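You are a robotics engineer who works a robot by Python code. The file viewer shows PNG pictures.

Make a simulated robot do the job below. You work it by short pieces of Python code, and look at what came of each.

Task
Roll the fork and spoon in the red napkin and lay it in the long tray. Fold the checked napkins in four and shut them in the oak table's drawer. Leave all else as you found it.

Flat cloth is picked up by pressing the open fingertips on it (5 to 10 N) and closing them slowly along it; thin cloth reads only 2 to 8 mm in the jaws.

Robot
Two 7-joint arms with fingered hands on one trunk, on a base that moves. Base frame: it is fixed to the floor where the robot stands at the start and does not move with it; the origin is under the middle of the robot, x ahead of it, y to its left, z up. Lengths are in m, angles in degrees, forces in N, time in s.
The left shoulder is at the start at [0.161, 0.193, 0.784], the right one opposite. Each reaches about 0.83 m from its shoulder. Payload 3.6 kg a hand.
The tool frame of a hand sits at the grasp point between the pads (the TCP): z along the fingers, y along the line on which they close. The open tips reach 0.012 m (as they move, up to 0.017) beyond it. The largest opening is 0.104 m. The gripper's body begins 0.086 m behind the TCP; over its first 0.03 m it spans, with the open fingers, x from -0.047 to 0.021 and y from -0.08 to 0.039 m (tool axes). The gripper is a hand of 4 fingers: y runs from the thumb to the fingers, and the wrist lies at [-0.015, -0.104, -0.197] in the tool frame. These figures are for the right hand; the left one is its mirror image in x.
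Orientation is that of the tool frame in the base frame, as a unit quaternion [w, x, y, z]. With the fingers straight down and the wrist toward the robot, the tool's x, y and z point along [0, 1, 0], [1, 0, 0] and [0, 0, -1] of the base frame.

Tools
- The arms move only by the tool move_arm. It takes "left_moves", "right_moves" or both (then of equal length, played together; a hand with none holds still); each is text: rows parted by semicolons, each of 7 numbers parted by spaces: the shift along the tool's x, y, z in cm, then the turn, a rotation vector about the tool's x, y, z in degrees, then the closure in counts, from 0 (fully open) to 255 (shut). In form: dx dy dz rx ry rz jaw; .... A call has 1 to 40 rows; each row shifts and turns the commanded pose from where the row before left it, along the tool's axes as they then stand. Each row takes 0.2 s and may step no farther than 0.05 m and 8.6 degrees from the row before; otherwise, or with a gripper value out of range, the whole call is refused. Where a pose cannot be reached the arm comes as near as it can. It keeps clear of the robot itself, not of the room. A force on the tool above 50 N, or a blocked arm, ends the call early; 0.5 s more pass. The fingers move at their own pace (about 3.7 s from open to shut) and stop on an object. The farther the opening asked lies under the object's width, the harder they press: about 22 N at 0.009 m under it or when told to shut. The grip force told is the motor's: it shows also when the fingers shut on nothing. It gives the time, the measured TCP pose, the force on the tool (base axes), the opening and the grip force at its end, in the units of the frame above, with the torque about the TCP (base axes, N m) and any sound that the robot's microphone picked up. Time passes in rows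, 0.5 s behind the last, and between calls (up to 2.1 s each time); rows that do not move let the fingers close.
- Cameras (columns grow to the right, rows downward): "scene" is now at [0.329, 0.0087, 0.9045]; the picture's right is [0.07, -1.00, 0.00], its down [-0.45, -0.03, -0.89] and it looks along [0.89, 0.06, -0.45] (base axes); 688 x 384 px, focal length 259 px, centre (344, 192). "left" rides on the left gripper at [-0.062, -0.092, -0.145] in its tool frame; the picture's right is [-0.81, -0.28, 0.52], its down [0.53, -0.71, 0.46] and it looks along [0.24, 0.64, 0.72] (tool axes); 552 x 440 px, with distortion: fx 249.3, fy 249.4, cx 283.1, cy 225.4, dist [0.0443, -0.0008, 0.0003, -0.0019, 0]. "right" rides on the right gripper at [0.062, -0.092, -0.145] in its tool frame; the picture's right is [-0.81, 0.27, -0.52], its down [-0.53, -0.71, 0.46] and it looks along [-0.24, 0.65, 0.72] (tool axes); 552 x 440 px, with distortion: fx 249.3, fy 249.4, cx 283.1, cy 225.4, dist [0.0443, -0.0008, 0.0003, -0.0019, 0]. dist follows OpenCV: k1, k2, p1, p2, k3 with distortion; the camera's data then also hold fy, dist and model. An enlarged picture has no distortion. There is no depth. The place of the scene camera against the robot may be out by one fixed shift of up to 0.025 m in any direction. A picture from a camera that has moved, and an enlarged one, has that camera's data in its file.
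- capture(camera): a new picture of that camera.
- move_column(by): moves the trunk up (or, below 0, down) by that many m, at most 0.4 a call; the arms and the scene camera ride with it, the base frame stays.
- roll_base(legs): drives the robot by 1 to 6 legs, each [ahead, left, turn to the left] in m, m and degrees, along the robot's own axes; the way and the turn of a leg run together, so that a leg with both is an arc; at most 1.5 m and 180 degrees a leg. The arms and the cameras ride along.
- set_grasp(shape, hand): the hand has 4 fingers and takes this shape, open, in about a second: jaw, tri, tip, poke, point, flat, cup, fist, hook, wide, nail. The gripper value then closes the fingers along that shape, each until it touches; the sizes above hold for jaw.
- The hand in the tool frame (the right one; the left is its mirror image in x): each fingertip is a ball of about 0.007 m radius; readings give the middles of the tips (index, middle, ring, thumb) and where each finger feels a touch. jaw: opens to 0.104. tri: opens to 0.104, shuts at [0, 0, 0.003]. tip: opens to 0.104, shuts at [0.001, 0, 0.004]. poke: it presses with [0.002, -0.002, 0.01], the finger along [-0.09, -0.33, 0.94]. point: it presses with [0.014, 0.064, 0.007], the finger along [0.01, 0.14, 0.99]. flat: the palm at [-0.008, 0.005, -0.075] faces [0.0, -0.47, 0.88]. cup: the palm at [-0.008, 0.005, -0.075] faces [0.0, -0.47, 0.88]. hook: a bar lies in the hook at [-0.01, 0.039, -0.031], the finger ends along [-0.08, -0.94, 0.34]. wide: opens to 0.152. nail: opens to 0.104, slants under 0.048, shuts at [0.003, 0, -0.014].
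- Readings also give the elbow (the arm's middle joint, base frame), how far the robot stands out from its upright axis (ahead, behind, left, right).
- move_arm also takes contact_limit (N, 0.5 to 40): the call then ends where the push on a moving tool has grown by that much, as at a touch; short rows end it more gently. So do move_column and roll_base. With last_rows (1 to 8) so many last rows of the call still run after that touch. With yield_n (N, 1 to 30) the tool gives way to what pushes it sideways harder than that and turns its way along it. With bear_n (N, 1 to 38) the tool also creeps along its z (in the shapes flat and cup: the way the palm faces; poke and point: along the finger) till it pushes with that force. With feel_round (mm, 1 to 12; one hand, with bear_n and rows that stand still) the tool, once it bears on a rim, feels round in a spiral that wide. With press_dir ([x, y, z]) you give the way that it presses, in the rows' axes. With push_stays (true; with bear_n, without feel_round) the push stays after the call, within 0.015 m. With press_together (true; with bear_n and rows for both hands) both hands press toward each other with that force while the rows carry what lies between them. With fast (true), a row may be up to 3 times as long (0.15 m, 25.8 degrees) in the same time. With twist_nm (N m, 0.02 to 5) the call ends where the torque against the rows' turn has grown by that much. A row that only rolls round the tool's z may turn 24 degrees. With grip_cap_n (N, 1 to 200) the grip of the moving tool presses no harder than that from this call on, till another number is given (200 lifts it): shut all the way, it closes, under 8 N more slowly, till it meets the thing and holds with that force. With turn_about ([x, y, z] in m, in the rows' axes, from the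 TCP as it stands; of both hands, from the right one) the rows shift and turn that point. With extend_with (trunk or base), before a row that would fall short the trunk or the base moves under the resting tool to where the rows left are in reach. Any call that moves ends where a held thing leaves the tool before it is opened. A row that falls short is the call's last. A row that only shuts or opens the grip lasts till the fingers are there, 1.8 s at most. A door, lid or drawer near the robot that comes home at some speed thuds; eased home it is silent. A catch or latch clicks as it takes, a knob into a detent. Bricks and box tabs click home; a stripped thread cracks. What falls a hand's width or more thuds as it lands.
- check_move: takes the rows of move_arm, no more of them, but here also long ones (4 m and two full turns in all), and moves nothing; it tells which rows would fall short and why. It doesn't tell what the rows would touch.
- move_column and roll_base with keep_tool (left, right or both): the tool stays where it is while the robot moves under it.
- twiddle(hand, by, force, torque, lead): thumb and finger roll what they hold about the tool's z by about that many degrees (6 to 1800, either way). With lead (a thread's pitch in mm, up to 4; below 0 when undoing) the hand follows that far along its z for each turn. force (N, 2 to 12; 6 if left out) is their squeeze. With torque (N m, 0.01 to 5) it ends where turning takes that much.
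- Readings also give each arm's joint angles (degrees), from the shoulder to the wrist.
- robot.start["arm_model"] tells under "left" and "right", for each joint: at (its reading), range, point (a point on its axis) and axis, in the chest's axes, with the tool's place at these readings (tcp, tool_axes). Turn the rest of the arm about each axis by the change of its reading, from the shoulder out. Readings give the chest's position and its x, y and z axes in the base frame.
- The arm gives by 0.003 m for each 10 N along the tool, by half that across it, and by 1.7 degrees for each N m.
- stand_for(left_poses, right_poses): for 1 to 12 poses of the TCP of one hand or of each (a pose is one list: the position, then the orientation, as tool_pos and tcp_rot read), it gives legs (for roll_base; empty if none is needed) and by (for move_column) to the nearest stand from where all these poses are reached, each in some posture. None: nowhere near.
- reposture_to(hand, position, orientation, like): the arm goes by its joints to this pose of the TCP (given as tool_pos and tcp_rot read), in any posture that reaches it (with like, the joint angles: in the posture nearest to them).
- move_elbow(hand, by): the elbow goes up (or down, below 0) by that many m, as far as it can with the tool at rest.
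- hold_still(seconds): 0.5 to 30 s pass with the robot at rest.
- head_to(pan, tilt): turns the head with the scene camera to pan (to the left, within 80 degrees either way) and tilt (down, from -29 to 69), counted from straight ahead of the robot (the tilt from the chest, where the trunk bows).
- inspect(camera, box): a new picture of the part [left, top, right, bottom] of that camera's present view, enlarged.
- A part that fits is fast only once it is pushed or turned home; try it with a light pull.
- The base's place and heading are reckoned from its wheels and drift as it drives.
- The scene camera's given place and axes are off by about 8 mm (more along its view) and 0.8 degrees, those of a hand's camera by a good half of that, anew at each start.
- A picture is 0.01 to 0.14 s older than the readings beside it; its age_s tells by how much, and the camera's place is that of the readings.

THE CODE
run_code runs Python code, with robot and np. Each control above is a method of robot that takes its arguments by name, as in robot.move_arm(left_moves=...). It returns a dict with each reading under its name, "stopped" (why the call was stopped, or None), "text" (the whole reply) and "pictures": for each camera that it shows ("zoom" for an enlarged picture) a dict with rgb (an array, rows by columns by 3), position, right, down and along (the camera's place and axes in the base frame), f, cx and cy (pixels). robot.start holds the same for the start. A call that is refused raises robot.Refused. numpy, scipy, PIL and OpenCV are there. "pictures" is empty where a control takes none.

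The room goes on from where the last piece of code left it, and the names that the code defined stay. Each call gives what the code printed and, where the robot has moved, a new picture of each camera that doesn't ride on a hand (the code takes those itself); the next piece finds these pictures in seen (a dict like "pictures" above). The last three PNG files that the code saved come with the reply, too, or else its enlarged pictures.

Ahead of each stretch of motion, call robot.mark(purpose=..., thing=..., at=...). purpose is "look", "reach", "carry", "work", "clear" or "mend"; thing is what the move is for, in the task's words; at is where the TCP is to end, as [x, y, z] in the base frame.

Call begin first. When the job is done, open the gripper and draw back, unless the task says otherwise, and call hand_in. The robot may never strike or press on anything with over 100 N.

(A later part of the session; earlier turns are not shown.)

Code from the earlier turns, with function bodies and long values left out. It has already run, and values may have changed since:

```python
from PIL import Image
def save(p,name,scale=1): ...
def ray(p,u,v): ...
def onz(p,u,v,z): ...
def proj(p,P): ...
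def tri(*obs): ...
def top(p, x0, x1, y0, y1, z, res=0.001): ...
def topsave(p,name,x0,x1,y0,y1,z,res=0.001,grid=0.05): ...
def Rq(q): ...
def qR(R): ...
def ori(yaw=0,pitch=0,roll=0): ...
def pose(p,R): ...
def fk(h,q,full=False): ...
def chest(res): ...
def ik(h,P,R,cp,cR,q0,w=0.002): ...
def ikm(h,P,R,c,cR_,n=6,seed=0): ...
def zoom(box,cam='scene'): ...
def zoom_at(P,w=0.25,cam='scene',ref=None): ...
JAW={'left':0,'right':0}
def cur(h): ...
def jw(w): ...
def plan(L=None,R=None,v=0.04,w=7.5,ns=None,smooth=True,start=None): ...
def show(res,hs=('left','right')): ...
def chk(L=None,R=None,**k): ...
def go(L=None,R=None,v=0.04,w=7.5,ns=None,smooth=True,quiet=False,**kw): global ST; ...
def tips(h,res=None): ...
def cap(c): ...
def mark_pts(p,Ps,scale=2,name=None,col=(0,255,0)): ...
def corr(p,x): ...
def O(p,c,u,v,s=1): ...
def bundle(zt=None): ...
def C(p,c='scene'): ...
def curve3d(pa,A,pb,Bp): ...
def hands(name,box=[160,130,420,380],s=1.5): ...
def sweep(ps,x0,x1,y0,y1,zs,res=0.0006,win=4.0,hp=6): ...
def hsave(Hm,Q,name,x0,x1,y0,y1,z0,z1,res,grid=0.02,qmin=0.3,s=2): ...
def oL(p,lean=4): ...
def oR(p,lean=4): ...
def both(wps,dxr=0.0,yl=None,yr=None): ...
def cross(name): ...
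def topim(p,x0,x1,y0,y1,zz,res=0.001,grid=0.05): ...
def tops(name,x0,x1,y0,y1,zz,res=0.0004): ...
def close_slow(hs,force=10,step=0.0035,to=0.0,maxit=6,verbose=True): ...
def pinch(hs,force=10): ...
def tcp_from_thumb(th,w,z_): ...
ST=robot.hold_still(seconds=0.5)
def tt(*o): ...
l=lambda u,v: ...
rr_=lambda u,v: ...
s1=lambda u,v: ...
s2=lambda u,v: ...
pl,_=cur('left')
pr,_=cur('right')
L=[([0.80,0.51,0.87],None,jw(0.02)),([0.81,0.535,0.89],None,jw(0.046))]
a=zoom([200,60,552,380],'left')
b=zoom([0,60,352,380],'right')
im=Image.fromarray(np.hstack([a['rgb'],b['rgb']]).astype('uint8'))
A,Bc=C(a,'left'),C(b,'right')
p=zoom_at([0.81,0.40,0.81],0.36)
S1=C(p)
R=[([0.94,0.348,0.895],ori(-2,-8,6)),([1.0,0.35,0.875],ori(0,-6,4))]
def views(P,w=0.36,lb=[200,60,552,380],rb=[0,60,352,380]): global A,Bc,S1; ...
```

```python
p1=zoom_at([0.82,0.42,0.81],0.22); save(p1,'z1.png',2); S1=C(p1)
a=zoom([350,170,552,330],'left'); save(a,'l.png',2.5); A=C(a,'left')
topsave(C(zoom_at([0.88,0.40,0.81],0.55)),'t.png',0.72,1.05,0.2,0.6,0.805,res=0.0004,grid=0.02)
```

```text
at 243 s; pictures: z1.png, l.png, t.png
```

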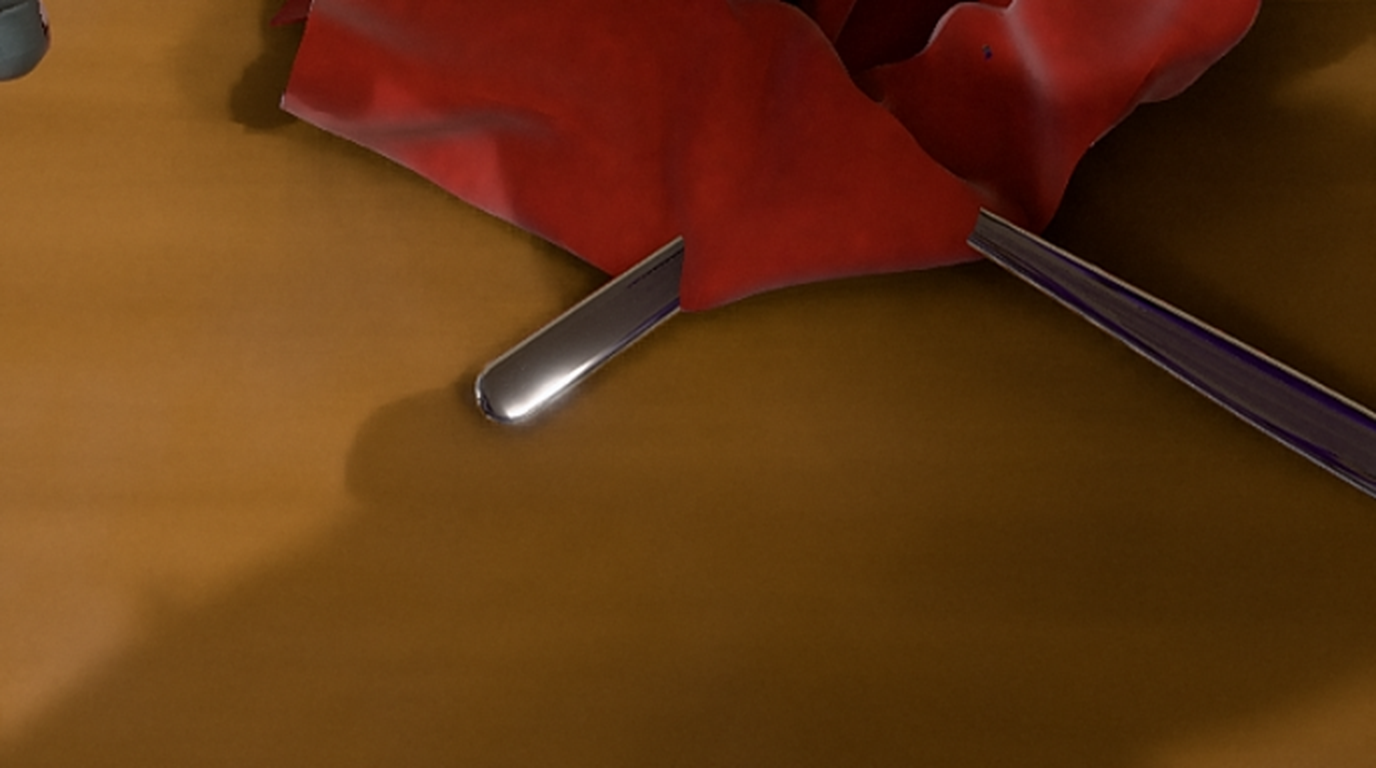

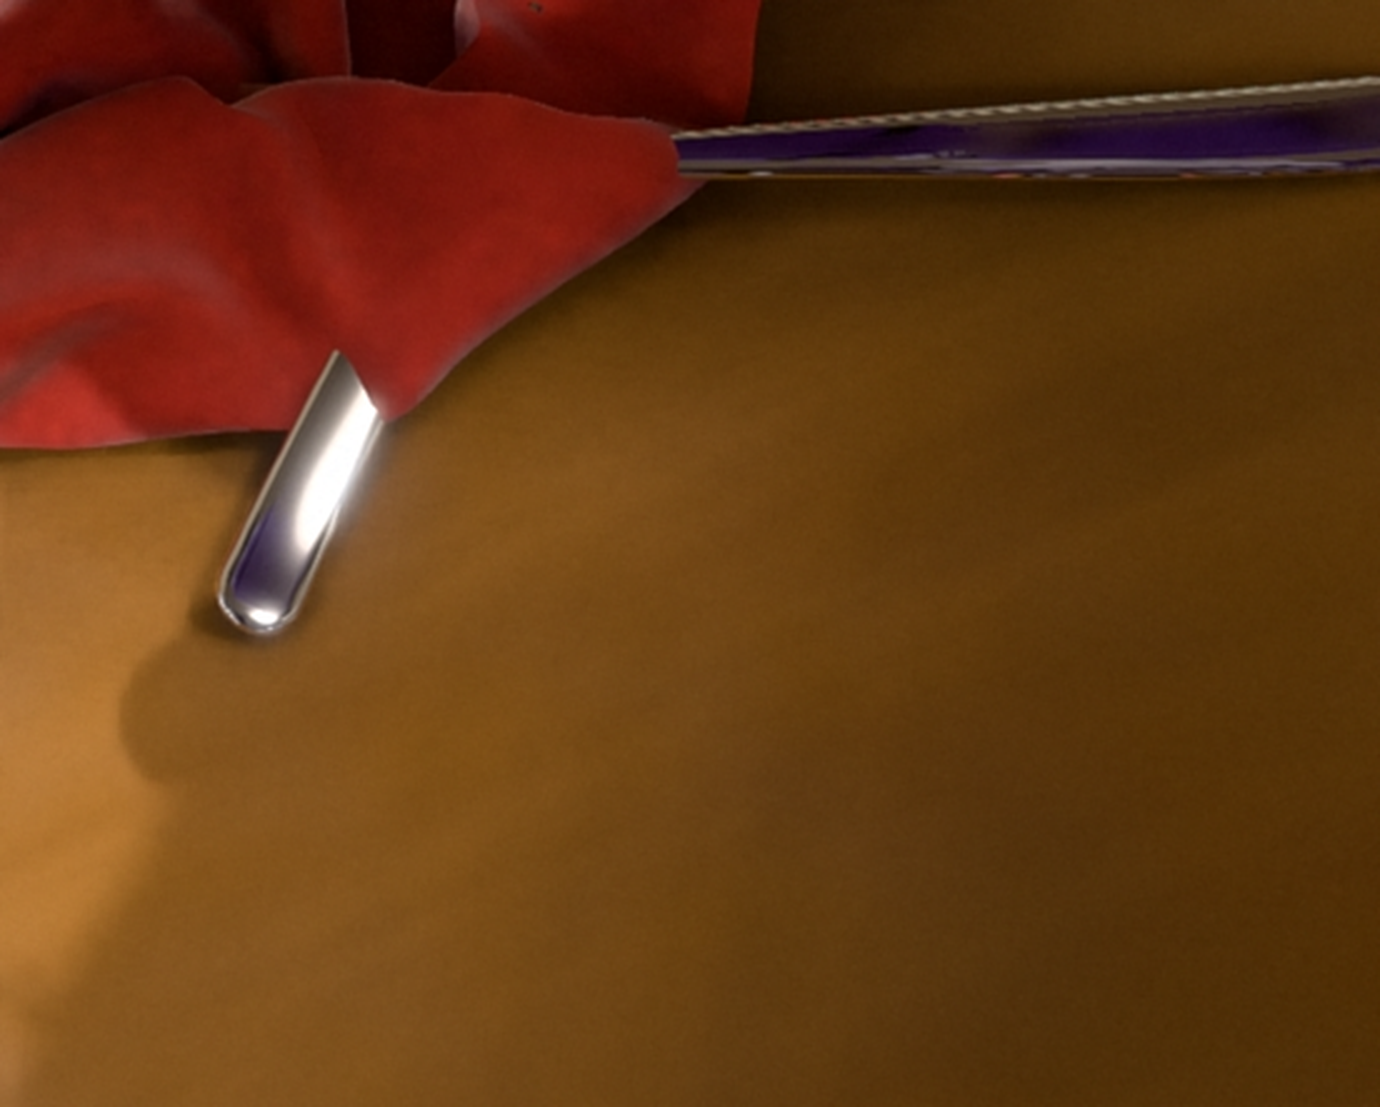

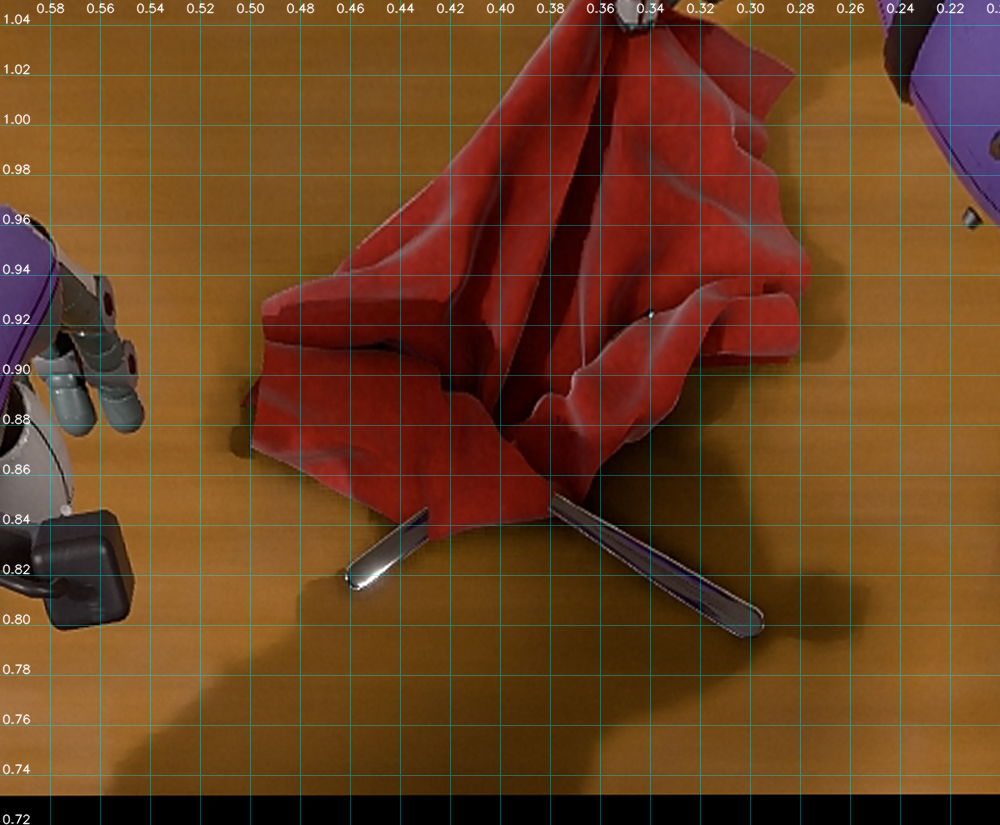

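```python
l=lambda u,v:(A,u/2.5,v/2.5); s1=lambda u,v:(S1,u/2,v/2)
print('fork end',tt(l(250,628),s1(484,412)))
print('fork entry far',tt(l(336,351),s1(683,237)))
print('fork entry near',tt(l(383,415),s1(680,306)))
print('spoon entry far',tt(l(674,133),s1(980,209)))
print('spoon entry near',tt(l(679,176),s1(968,243)))
print(ST['right_fingertips'])
```

```text
fork end ([0.8151, 0.4598, 0.8056], [0.0003, 0.0003])
fork entry far ([0.8455, 0.4282, 0.8073], [0.0002, 0.0002])
fork entry near ([0.8339, 0.4284, 0.8056], [0.0001, 0.0001])
spoon entry far ([0.8458, 0.3782, 0.8169], [0.0004, 0.0004])
spoon entry near ([0.8416, 0.3802, 0.8132], [0.0003, 0.0003])
[[0.0082, 0.0021, 0.004], [-0.0109, -0.0004, 0.0035], [-0.0278, -0.0006, 0.0001], [-0.0003, -0.0083, 0.0042]]
at 243 s; pictures: none, as the robot has not moved
```

```python
robot.mark(purpose='mend',thing='fork',at=[0.826,0.447,0.80])
ST=robot.set_grasp(shape='nail',hand='left'); JAW['left']=0
G=np.array([0.8265,0.4455])
L=[([G[0]-0.004,G[1]+0.02,0.86],ori(28,0,-2),jw(0.04)),([G[0],G[1],0.825],ori(39,0,0),jw(0.022))]
chk(L=L,ns=[6,6])
r=go(L=L,ns=[7,7])
print(ST['left_fingertips']); print(np.round(tips('left'),4))
a=zoom([200,150,420,370],'left'); save(a,'l.png',2); A=C(a,'left')
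```

```text
12 rows; every row is in reach
left fingertips at the last pose, as now bent (base frame): [[0.872, 0.482, 0.823], [0.818, 0.45, 0.869], [0.805, 0.46, 0.876], [0.781, 0.408, 0.824]]
t 247.4 stopped: None
left [0.8271, 0.4454, 0.825] ypr [38.9  0.  -0.1] F [0.2, 0.0, 0.5] w 0.0202 g 0.1 q [30, 9, -48, 104, -21, -102, 81]
  > left joints allow a turn about the tool's z of: [210.0, -40.0]
  > stops so far: 1, the hardest at 62 N
[[-0.0041, 0.014, -0.0148], [0.0091, -0.0044, -0.0496], [0.0249, -0.0071, -0.0571], [-0.0028, -0.0155, -0.0165]]
[[0.8405 0.451  0.8398]
 [0.8179 0.4498 0.8746]
 [0.8058 0.4604 0.882 ]
 [0.8168 0.4335 0.8415]]
at 247 s; pictures: scene, l.png
```

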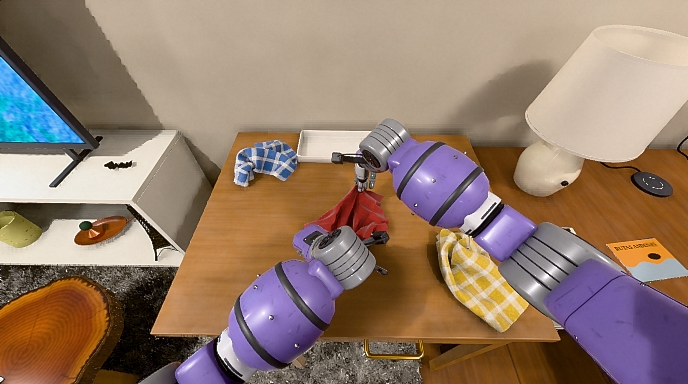

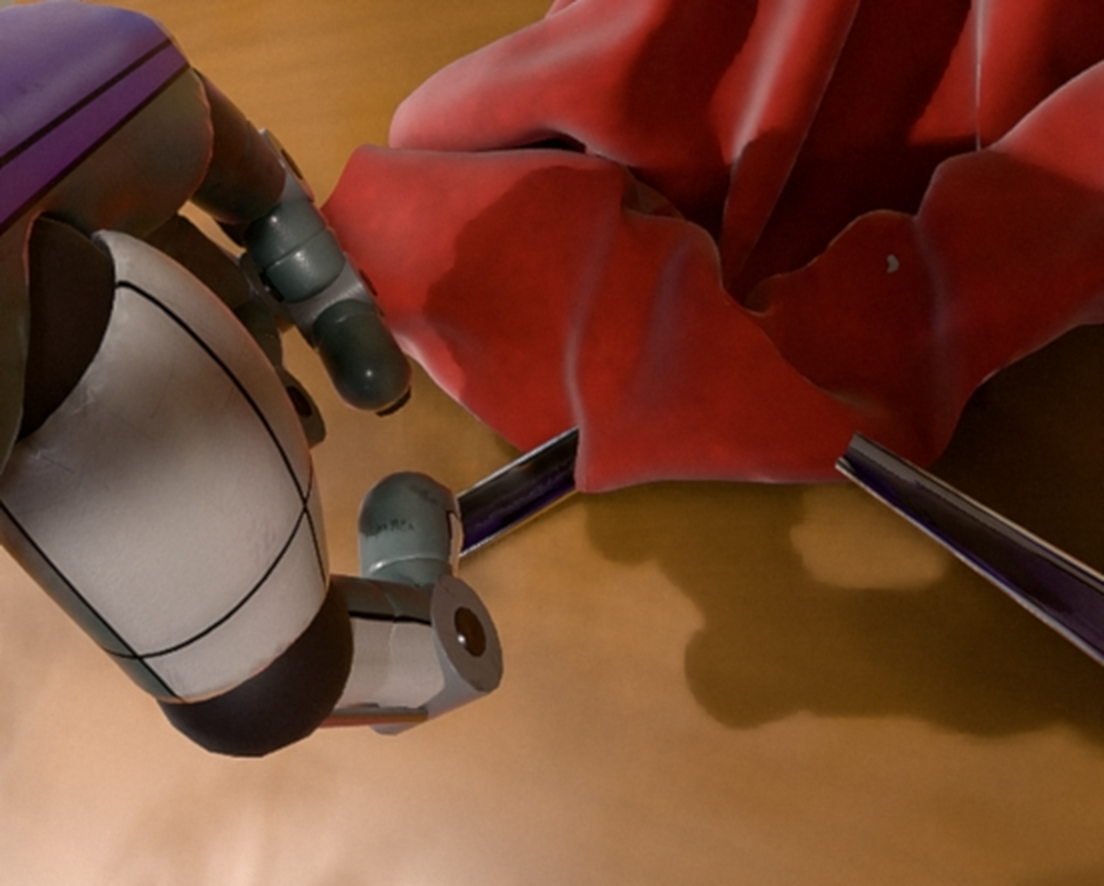

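```python
pl,_=cur('left')
P=[pl[0]-0.0028,pl[1]+0.0034]
r=go(L=[([*P,0.797],None)],ns=[5],contact_limit=4)
r=go(L=[(None,None)],ns=[5],bear_n=3)
print(np.round(tips('left'),4))
r=go(L=[(None,None,255),(None,None)],ns=[1,3],bear_n=3,grip_cap_n=8,smooth=False)
print(np.round(tips('left'),4))
a=zoom([220,190,400,370],'left'); save(a,'l.png',1.6); A=C(a,'left')
```

```text
t 248.9 stopped: None
left [0.8242, 0.4486, 0.7967] ypr [38.9  0.  -0.1] F [0.5, 0.2, 0.5] w 0.0218 g 0.1 q [28, 10, -49, 100, -22, -98, 83]
  > left joints allow a turn about the tool's z of: [230.0, -60.0]
  > stops so far: 1, the hardest at 62 N
t 250.2 stopped: None
left [0.8243, 0.4487, 0.793] ypr [38.8  0.1 -0.2] F [0.2, 0.3, 1.8] w 0.022 g 0.2 q [28, 10, -49, 100, -22, -97, 83]
  > left_mean force: [0.31, 0.12, 0.65]
  > left_touch: [[-0.0065, 0.0139, -0.0058], -, -, -]
  > right_mean force: [-0.67, -0.3, -0.06]
  > left joints allow a turn about the tool's z of: [230.0, -70.0]
  > stops so far: 1, the hardest at 62 N
[[0.8397 0.4571 0.8067]
 [0.8155 0.4533 0.8405]
 [0.8027 0.4639 0.8482]
 [0.81   0.4348 0.8082]]
t 252.6 stopped: None
left [0.824, 0.4493, 0.7934] ypr [38.9 -0.  -0.3] F [1.2, 0.3, 3.2] w 0.005 g 8.4 q [28, 10, -48, 100, -22, -97, 83]
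  > left_mean force: [1.0, 0.45, 3.12]
  > left_touch: [[-0.0047, 0.003, -0.0125], -, -, [0.0014, -0.0072, -0.0077]]
  > right_mean force: [-0.7, -0.3, -0.06]
  > left joints allow a turn about the tool's z of: [230.0, -70.0]
  > stops so far: 1, the hardest at 62 N
[[0.8325 0.4507 0.8082]
 [0.8167 0.4535 0.8504]
 [0.8041 0.4655 0.8575]
 [0.8175 0.4386 0.8073]]
at 253 s; pictures: scene, l.png
```

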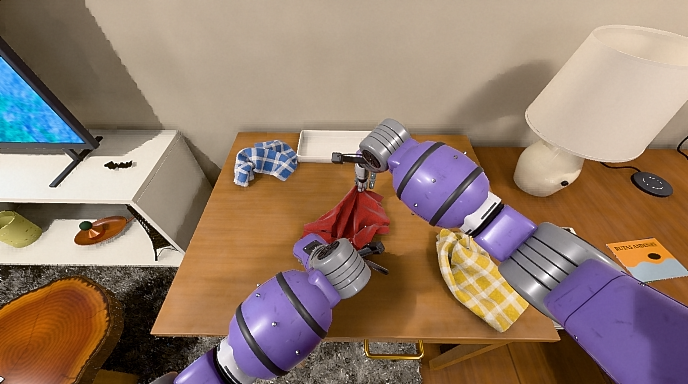

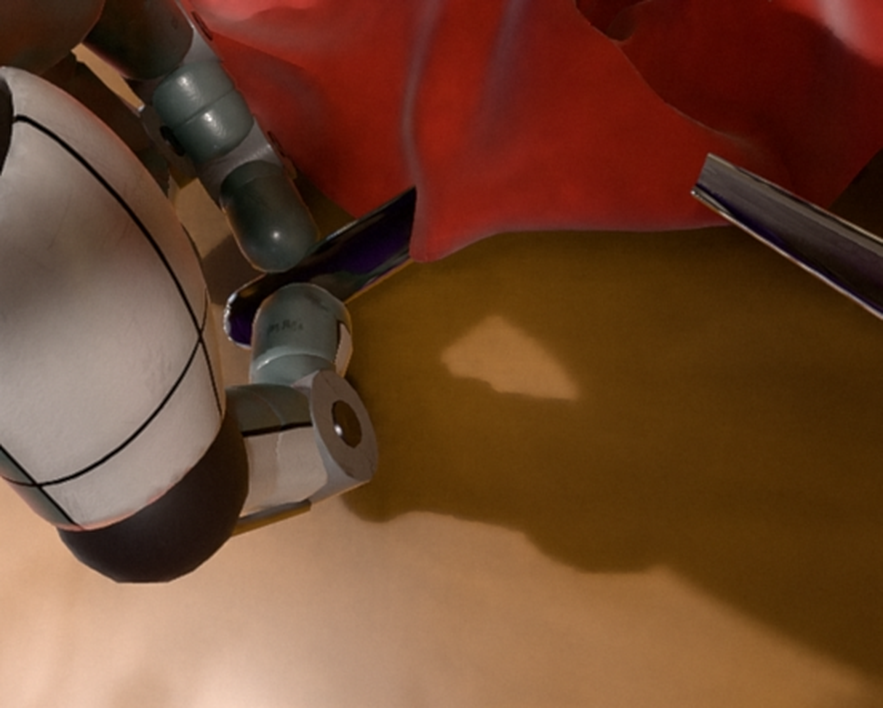

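```python
pl,_=cur('left'); d=np.array([-0.615,0.788,0])
robot.mark(purpose='mend',thing='fork',at=(pl+0.08*d).tolist())
r=go(L=[(pl+[0,0,0.003]+0.003*d,None),(pl+[0,0,0.004]+0.08*d,None)],ns=[2,12],contact_limit=5)
show(ST,['right'])
views([0.86,0.42,0.81],0.5,lb=[200,60,552,380])
```

```text
t 257.0 stopped: stopped in row 14 (left hand): the force on the tool changed by as much as was asked; the commanded pose now lies on the row's line, as far along as the tool got
left [0.7783, 0.5079, 0.7969] ypr [38.9  0.  -0.1] F [0.9, -0.1, 0.6] w 0.0001 g 7.9 q [19, 21, -46, 113, -21, -97, 83]
  > left_touch: [[-0.0048, 0.001, -0.0148], -, -, [-0.002, -0.0045, -0.0143]]
  > left joints allow a turn about the tool's z of: [310.0, -40.0]
  > stops so far: 1, the hardest at 62 N
  > stopped in row 14 (left hand): the force on the tool changed by as much as was asked; the commanded pose now lies on the row's line, as far along as the tool got
t 257.0 stopped: stopped in row 14 (left hand): the force on the tool changed by as much as was asked; the commanded pose now lies on the row's line, as far along as the tool got
right [0.9984, 0.3509, 0.8743] ypr [-0.2 -5.8  3.8] F [-1.0, 0.1, -0.3] w 0.0 g 22.2 q [62, 15, -54, 77, 23, -72, 48]
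  > left_touch: [[-0.0048, 0.001, -0.0148], -, -, [-0.002, -0.0045, -0.0143]]
  > left joints allow a turn about the tool's z of: [310.0, -40.0]
  > stops so far: 1, the hardest at 62 N
  > stopped in row 14 (left hand): the force on the tool changed by as much as was asked; the commanded pose now lies on the row's line, as far along as the tool got
at 258 s; pictures: scene, h.png, z.png
```

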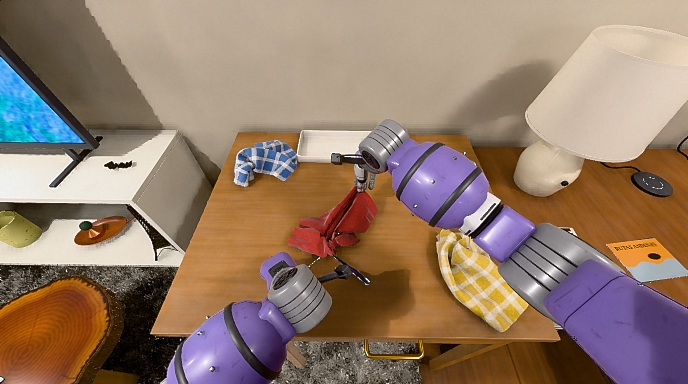

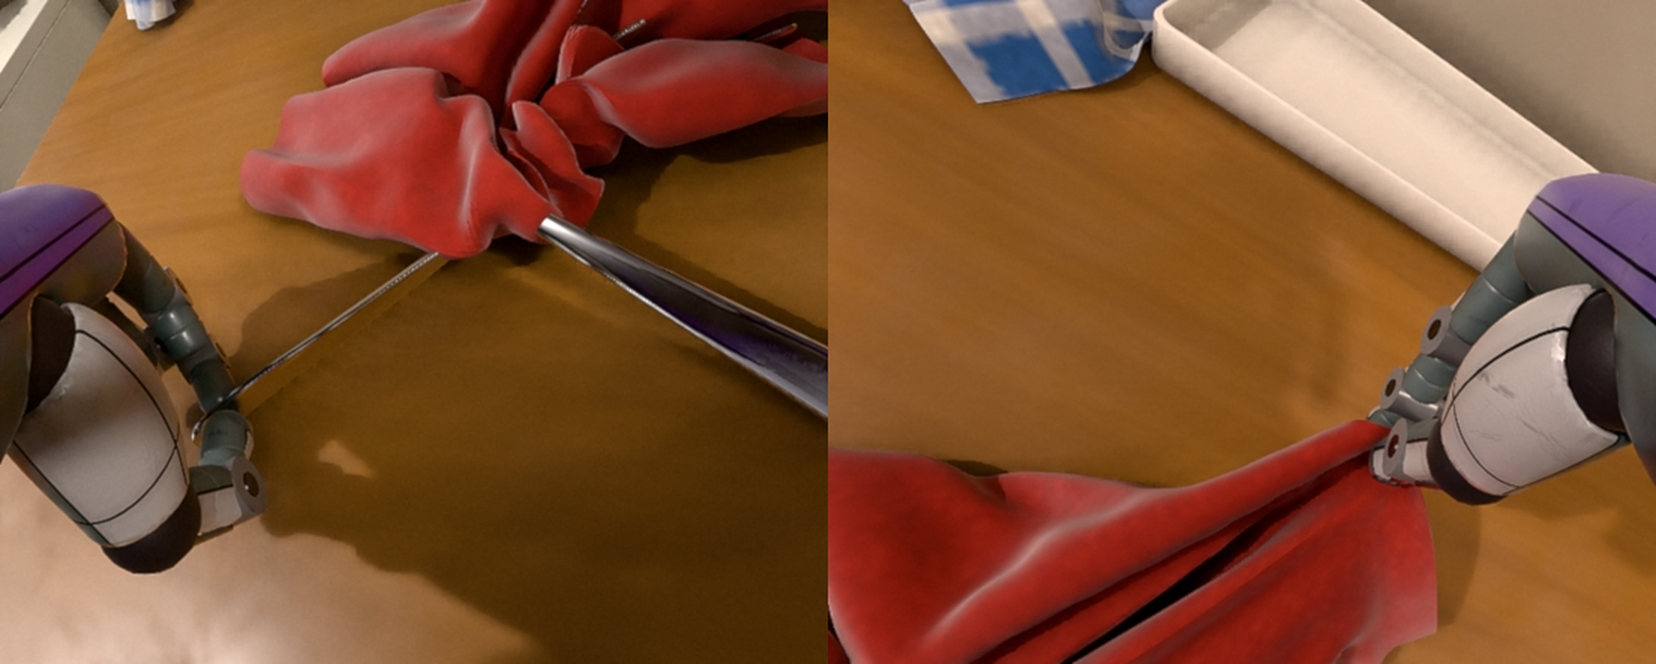

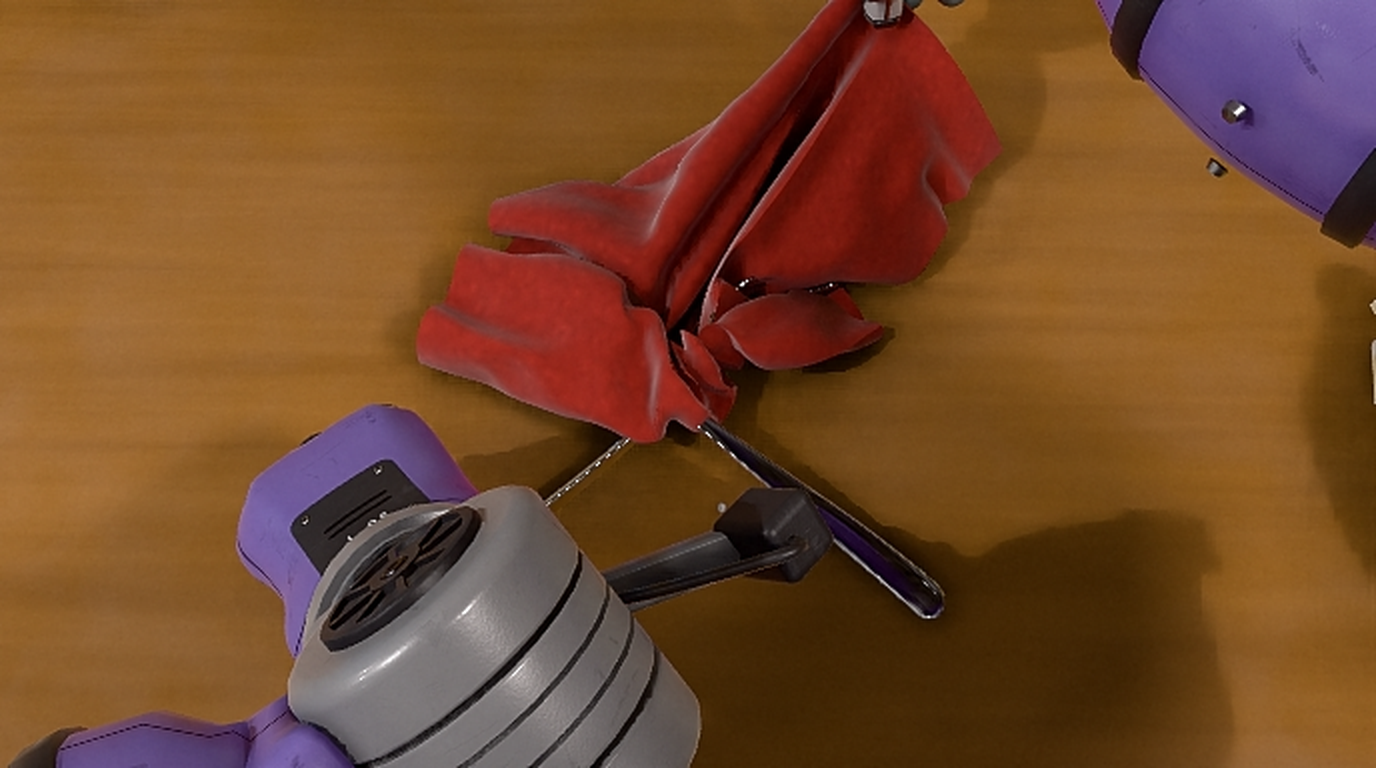

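```python
p1=zoom_at([0.885,0.39,0.815],0.2); save(p1,'z1.png',2); S1=C(p1)
a=zoom([370,20,552,200],'left'); save(a,'l.png',2); A=C(a,'left')
b=zoom([100,280,400,440],'right'); save(b,'r.png',2); Bc=C(b,'right')
```

```text
at 260 s; pictures: z1.png, l.png, r.png
```

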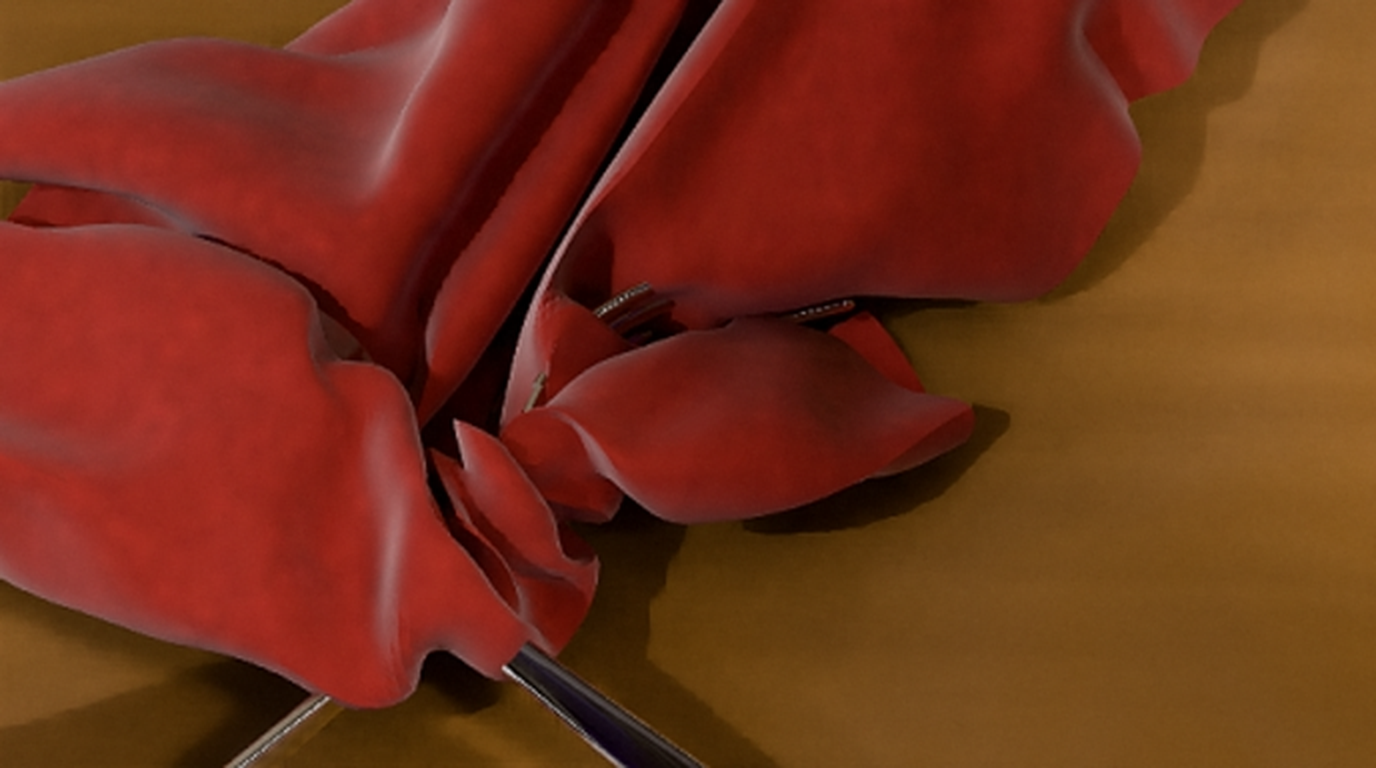

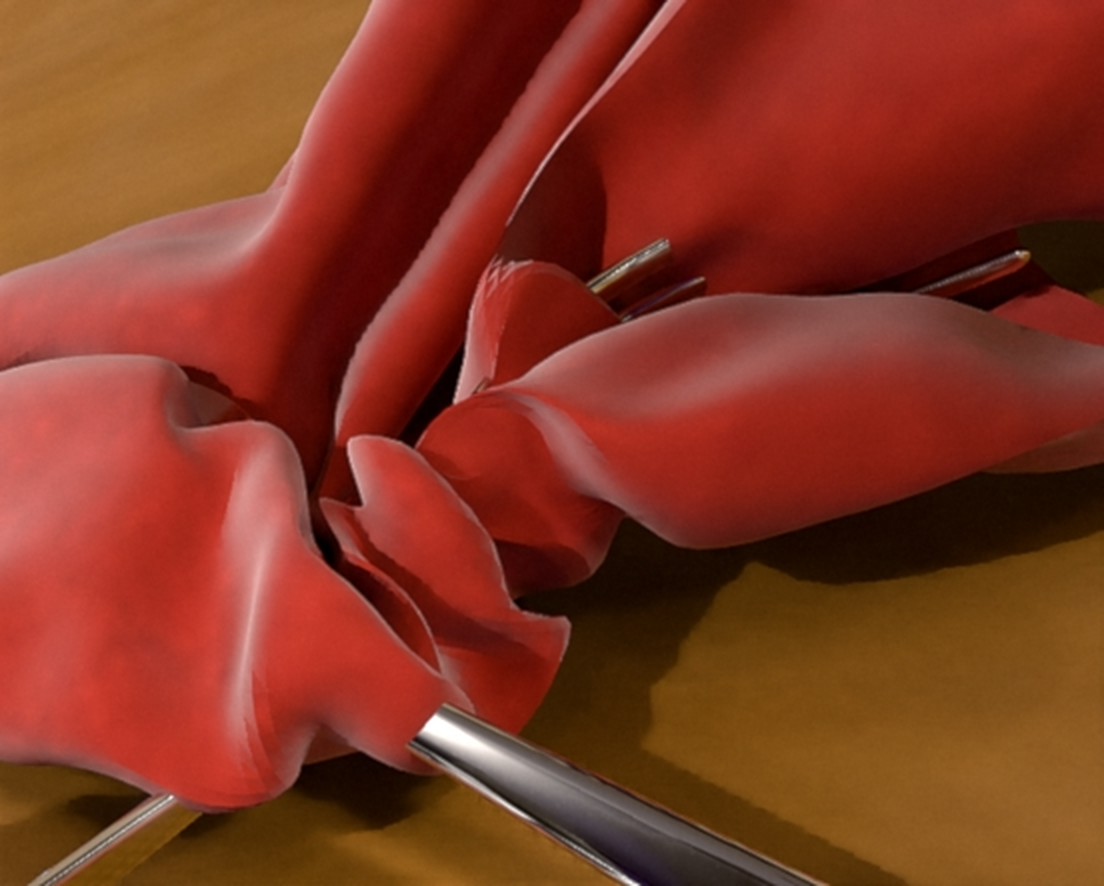

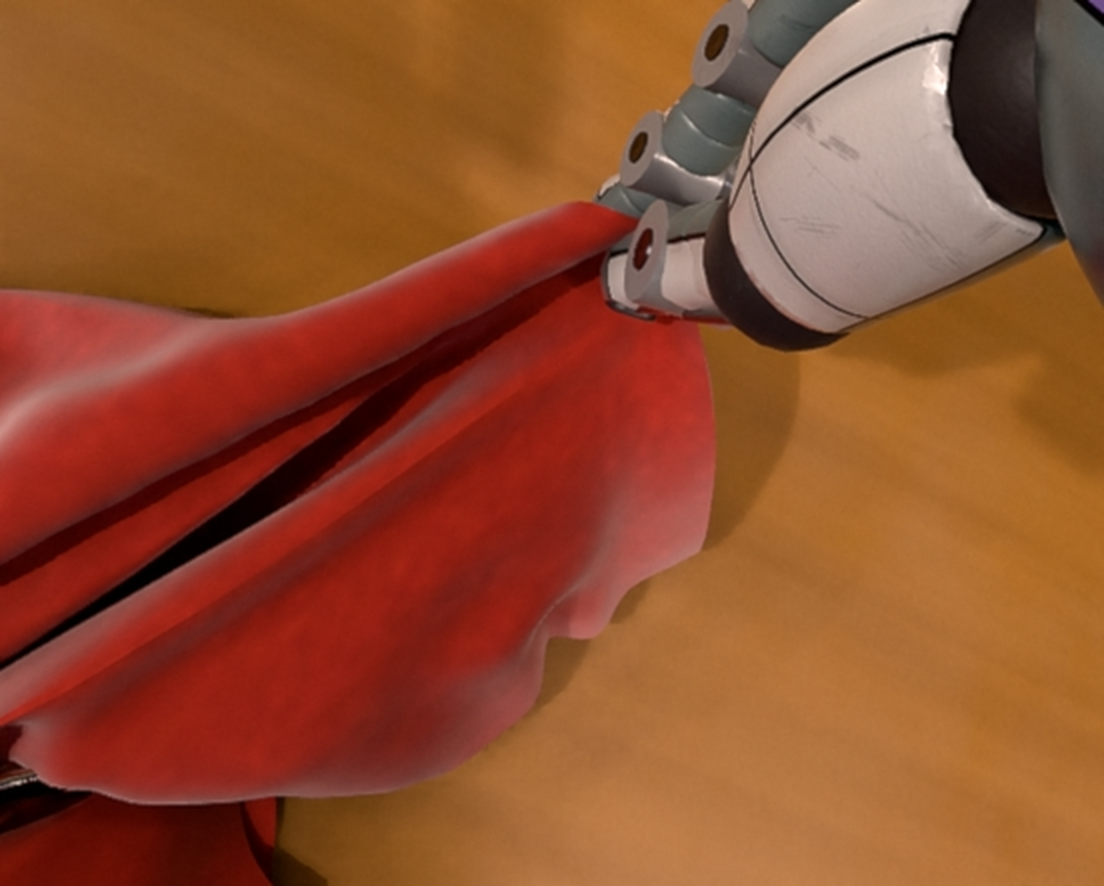

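```python
pl,rl=cur('left'); off=np.array([-0.0034,-0.002,-0.0145]); Q=pl+rl.apply(off); print(Q)
def lp(Qp,R_): return (np.array(Qp)-R_.apply(off),R_)
L=[lp(Q+0.008*d+[0,0,0.008],ori(39,-20,0)),lp(Q+0.02*d+[0,0,0.012],ori(39,-45,0))]
chk(L=L,ns=[5,6])
r=go(L=L,ns=[5,6],contact_limit=8)
show(ST,['right'])
p1=zoom_at([0.87,0.41,0.815],0.32); save(p1,'z1.png',2); S1=C(p1)
a=cap('left'); save(a,'l.png',2); A=C(a,'left')
```

```text
[0.7789 0.504  0.8114]
11 rows; every row is in reach
left fingertips at the last pose, as now bent (base frame): [[0.77, 0.521, 0.819], [0.784, 0.548, 0.855], [0.776, 0.563, 0.861], [0.762, 0.516, 0.829]]
t 262.7 stopped: None
left [0.7581, 0.516, 0.812] ypr [ 38.9 -45.   -0.3] F [3.1, -2.0, -0.1] w 0.001 g 7.9 q [25, 19, -20, 104, 29, -108, 64]
  > left_touch: [[-0.0064, -0.0008, -0.0128], -, -, [-0.0026, -0.0051, -0.0132]]
  > left joints allow a turn about the tool's z of: [160.0, -120.0]
  > stops so far: 1, the hardest at 62 N
t 262.7 stopped: None
right [0.9977, 0.3516, 0.874] ypr [-0.2 -5.8  3.8] F [-3.3, 1.7, -0.8] w 0.0 g 22.2 q [62, 15, -54, 77, 24, -72, 48]
  > left_touch: [[-0.0064, -0.0008, -0.0128], -, -, [-0.0026, -0.0051, -0.0132]]
  > left joints allow a turn about the tool's z of: [160.0, -120.0]
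  > stops so far: 1, the hardest at 62 N
at 263 s; pictures: scene, z1.png, l.png
```

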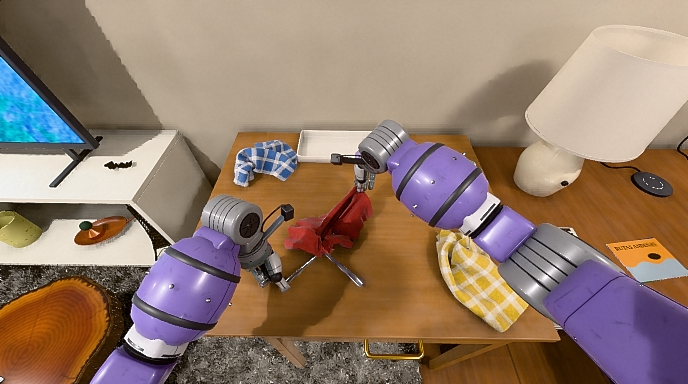

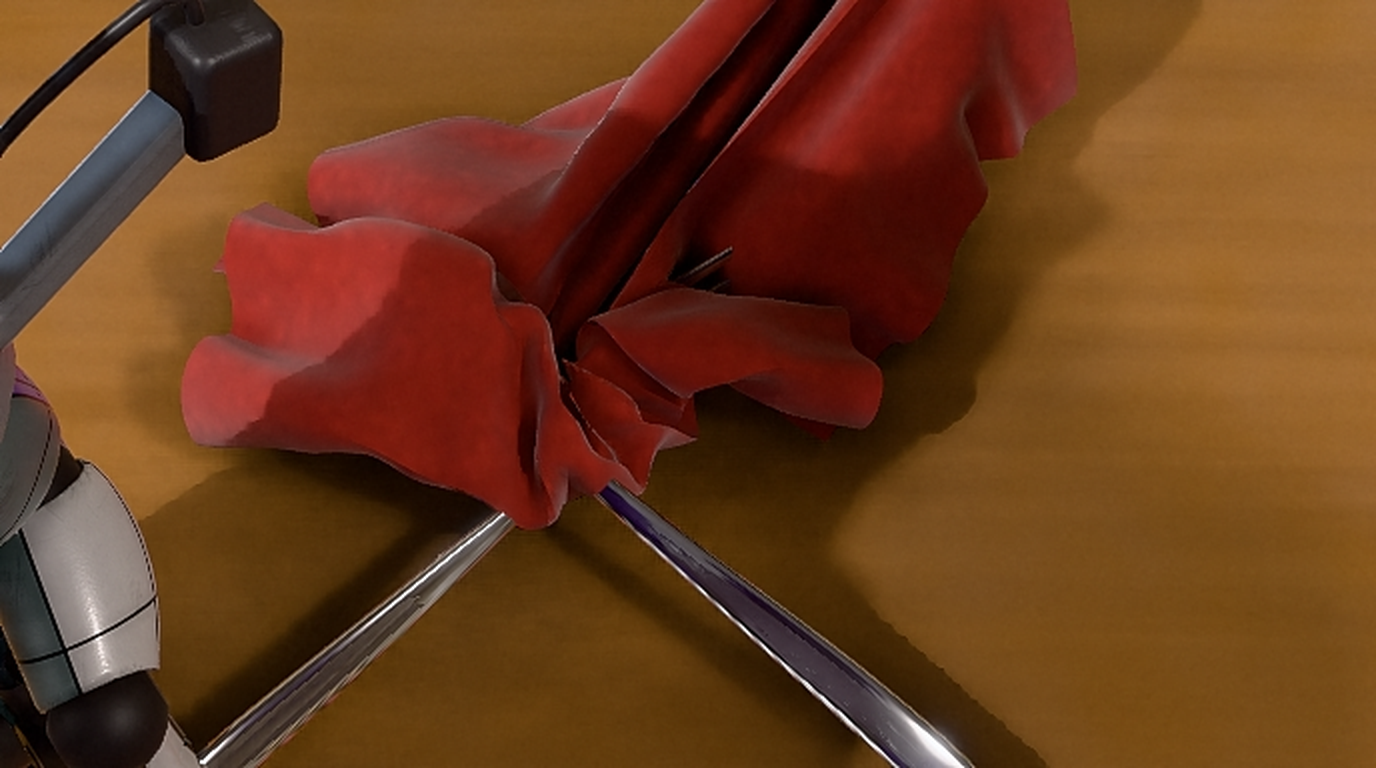

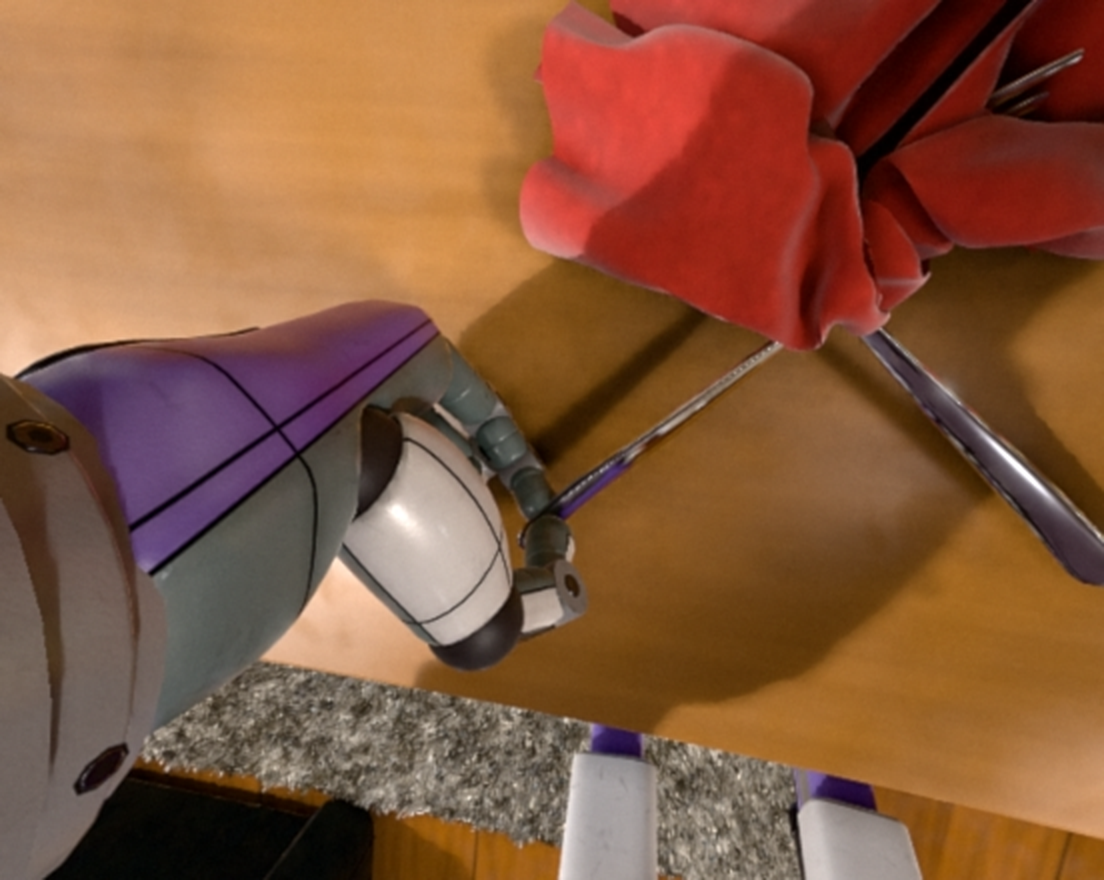

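```python
robot.mark(purpose='mend',thing='fork',at=[0.795,0.485,0.80])
L=[lp(Q-0.005*d+[0,0,0.006],ori(39,-25,0)),lp(Q-0.03*d+[0,0,0.001],ori(39,-10,0))]
r=go(L=L,ns=[4,4],quiet=True)
r=go(L=[(None,None,jw(0.022))],ns=[1],quiet=True)
pl,rl=cur('left')
robot.mark(purpose='mend',thing='red napkin',at=[0.95,0.37,1.03])
L=[(pl+[0,0.005,0.04],None),([0.81,0.56,0.89],ori(15,-5,0),jw(0.03)),([0.81,0.56,0.89],None)]
R=[([0.995,0.352,0.90],None),([0.975,0.36,0.97],ori(0,5,4)),([0.95,0.37,1.03],ori(0,15,4))]
chk(L=L,R=R,ns=[3,5,6])
r=go(L=L,R=R,ns=[3,6,7])
p1=zoom_at([0.90,0.40,0.88],0.5); save(p1,'z1.png',2); S1=C(p1)
a=cap('left'); save(a,'l.png',2); A=C(a,'left')
```

```text
14 rows; every row is in reach
left fingertips at the last pose, as now bent (base frame): [[0.829, 0.562, 0.903], [0.807, 0.568, 0.938], [0.801, 0.584, 0.947], [0.793, 0.553, 0.907]]
right fingertips at the last pose, as now bent (base frame): [[0.953, 0.376, 1.028], [0.953, 0.359, 1.026], [0.951, 0.341, 1.029], [0.945, 0.369, 1.025]]
t 270.7 stopped: None
left [0.8094, 0.5601, 0.8901] ypr [15.  -4.8 -0.1] F [0.4, 0.3, 0.0] w 0.0305 g 0.0 q [25, 35, -32, 128, 9, -95, 57]
right [0.9502, 0.369, 1.0306] ypr [ 0.1 14.9  4.3] F [-0.3, -0.5, -0.9] w 0.0 g 21.4 q [62, 22, -54, 114, 10, -90, 59]
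  > left joints allow a turn about the tool's z of: [250.0, -30.0]
  > right joints allow a turn about the tool's z of: [40.0, -230.0]
  > stops so far: 1, the hardest at 62 N
at 271 s; pictures: scene, z1.png, l.png
```

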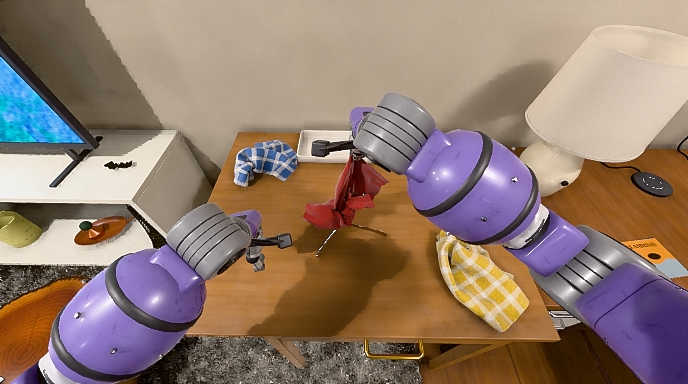

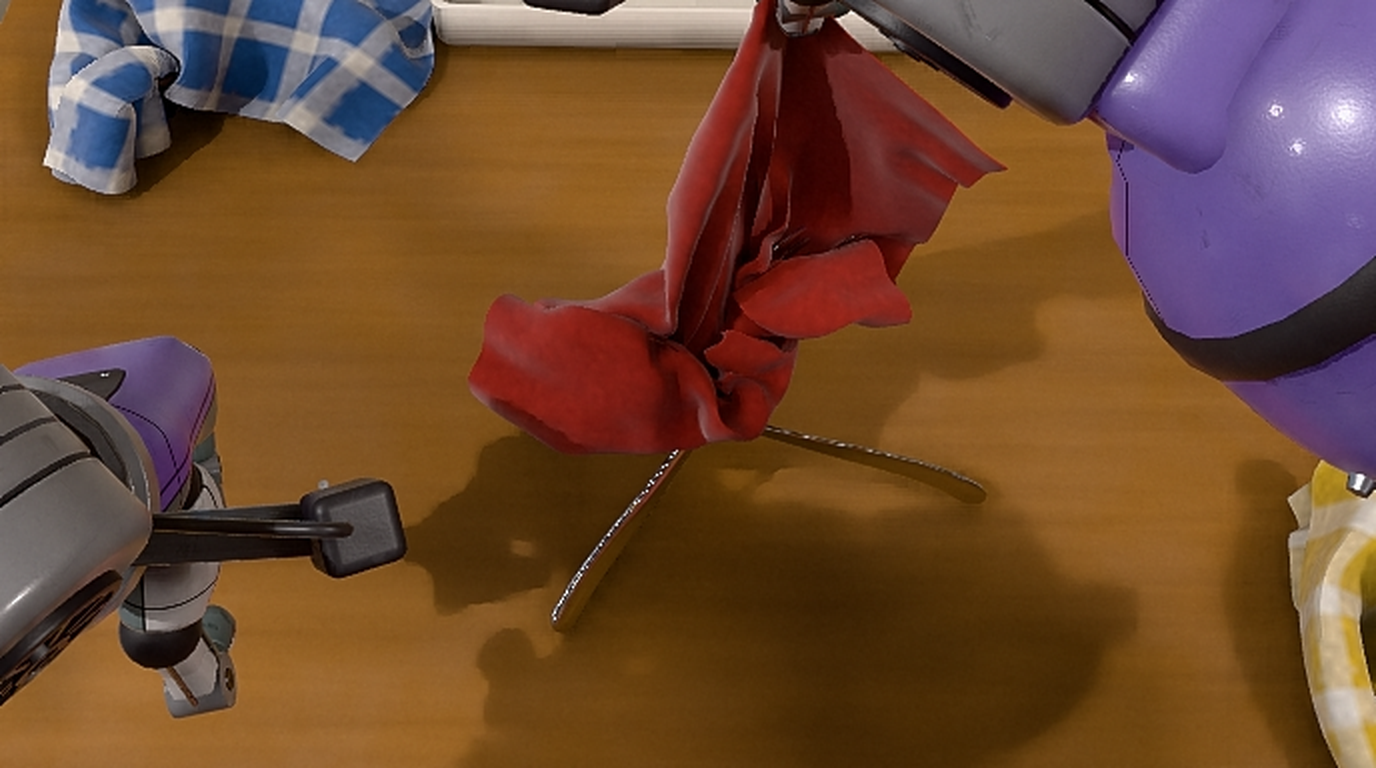

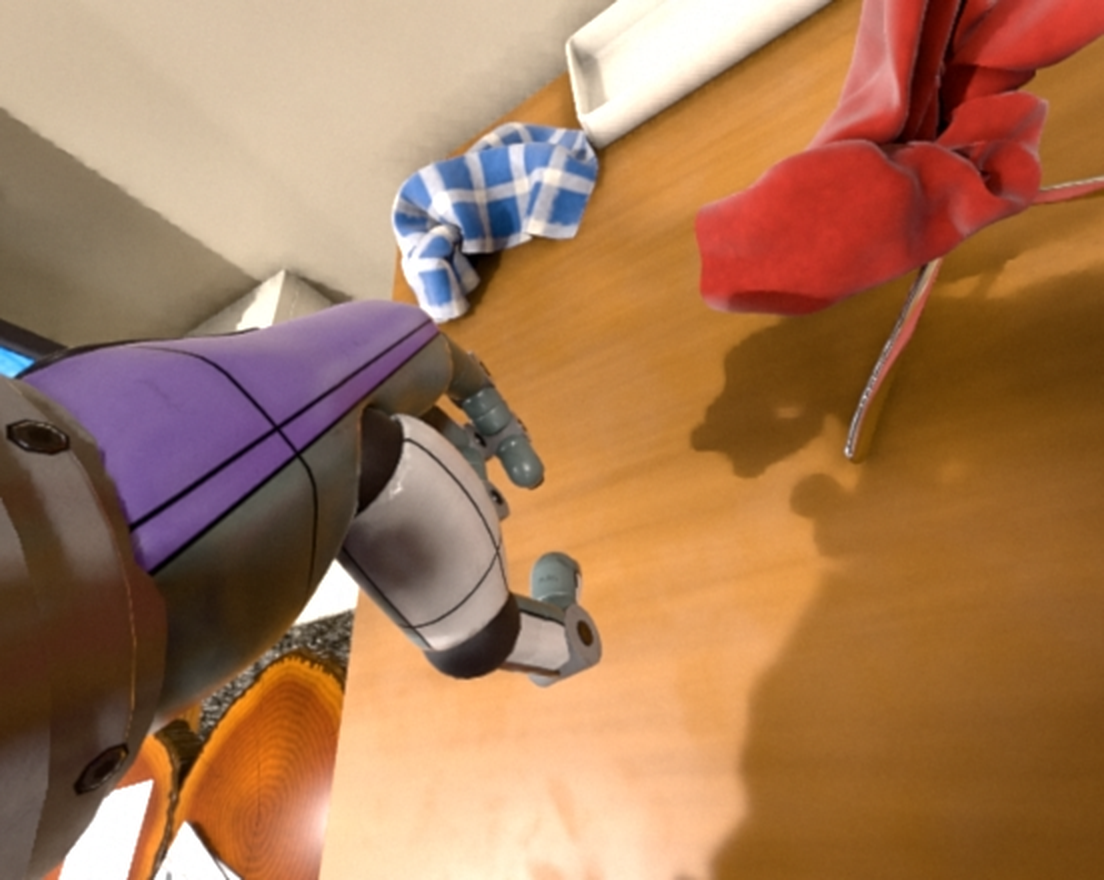

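```python
p1=zoom([295,170,395,240],'scene'); save(p1,'z1.png',2); S1=C(p1)
a=zoom([330,0,552,180],'left'); save(a,'l.png',2); A=C(a,'left')
b=zoom([60,220,400,440],'right'); save(b,'r.png',2); Bc=C(b,'right')
```

```text
at 272 s; pictures: z1.png, l.png, r.png
```

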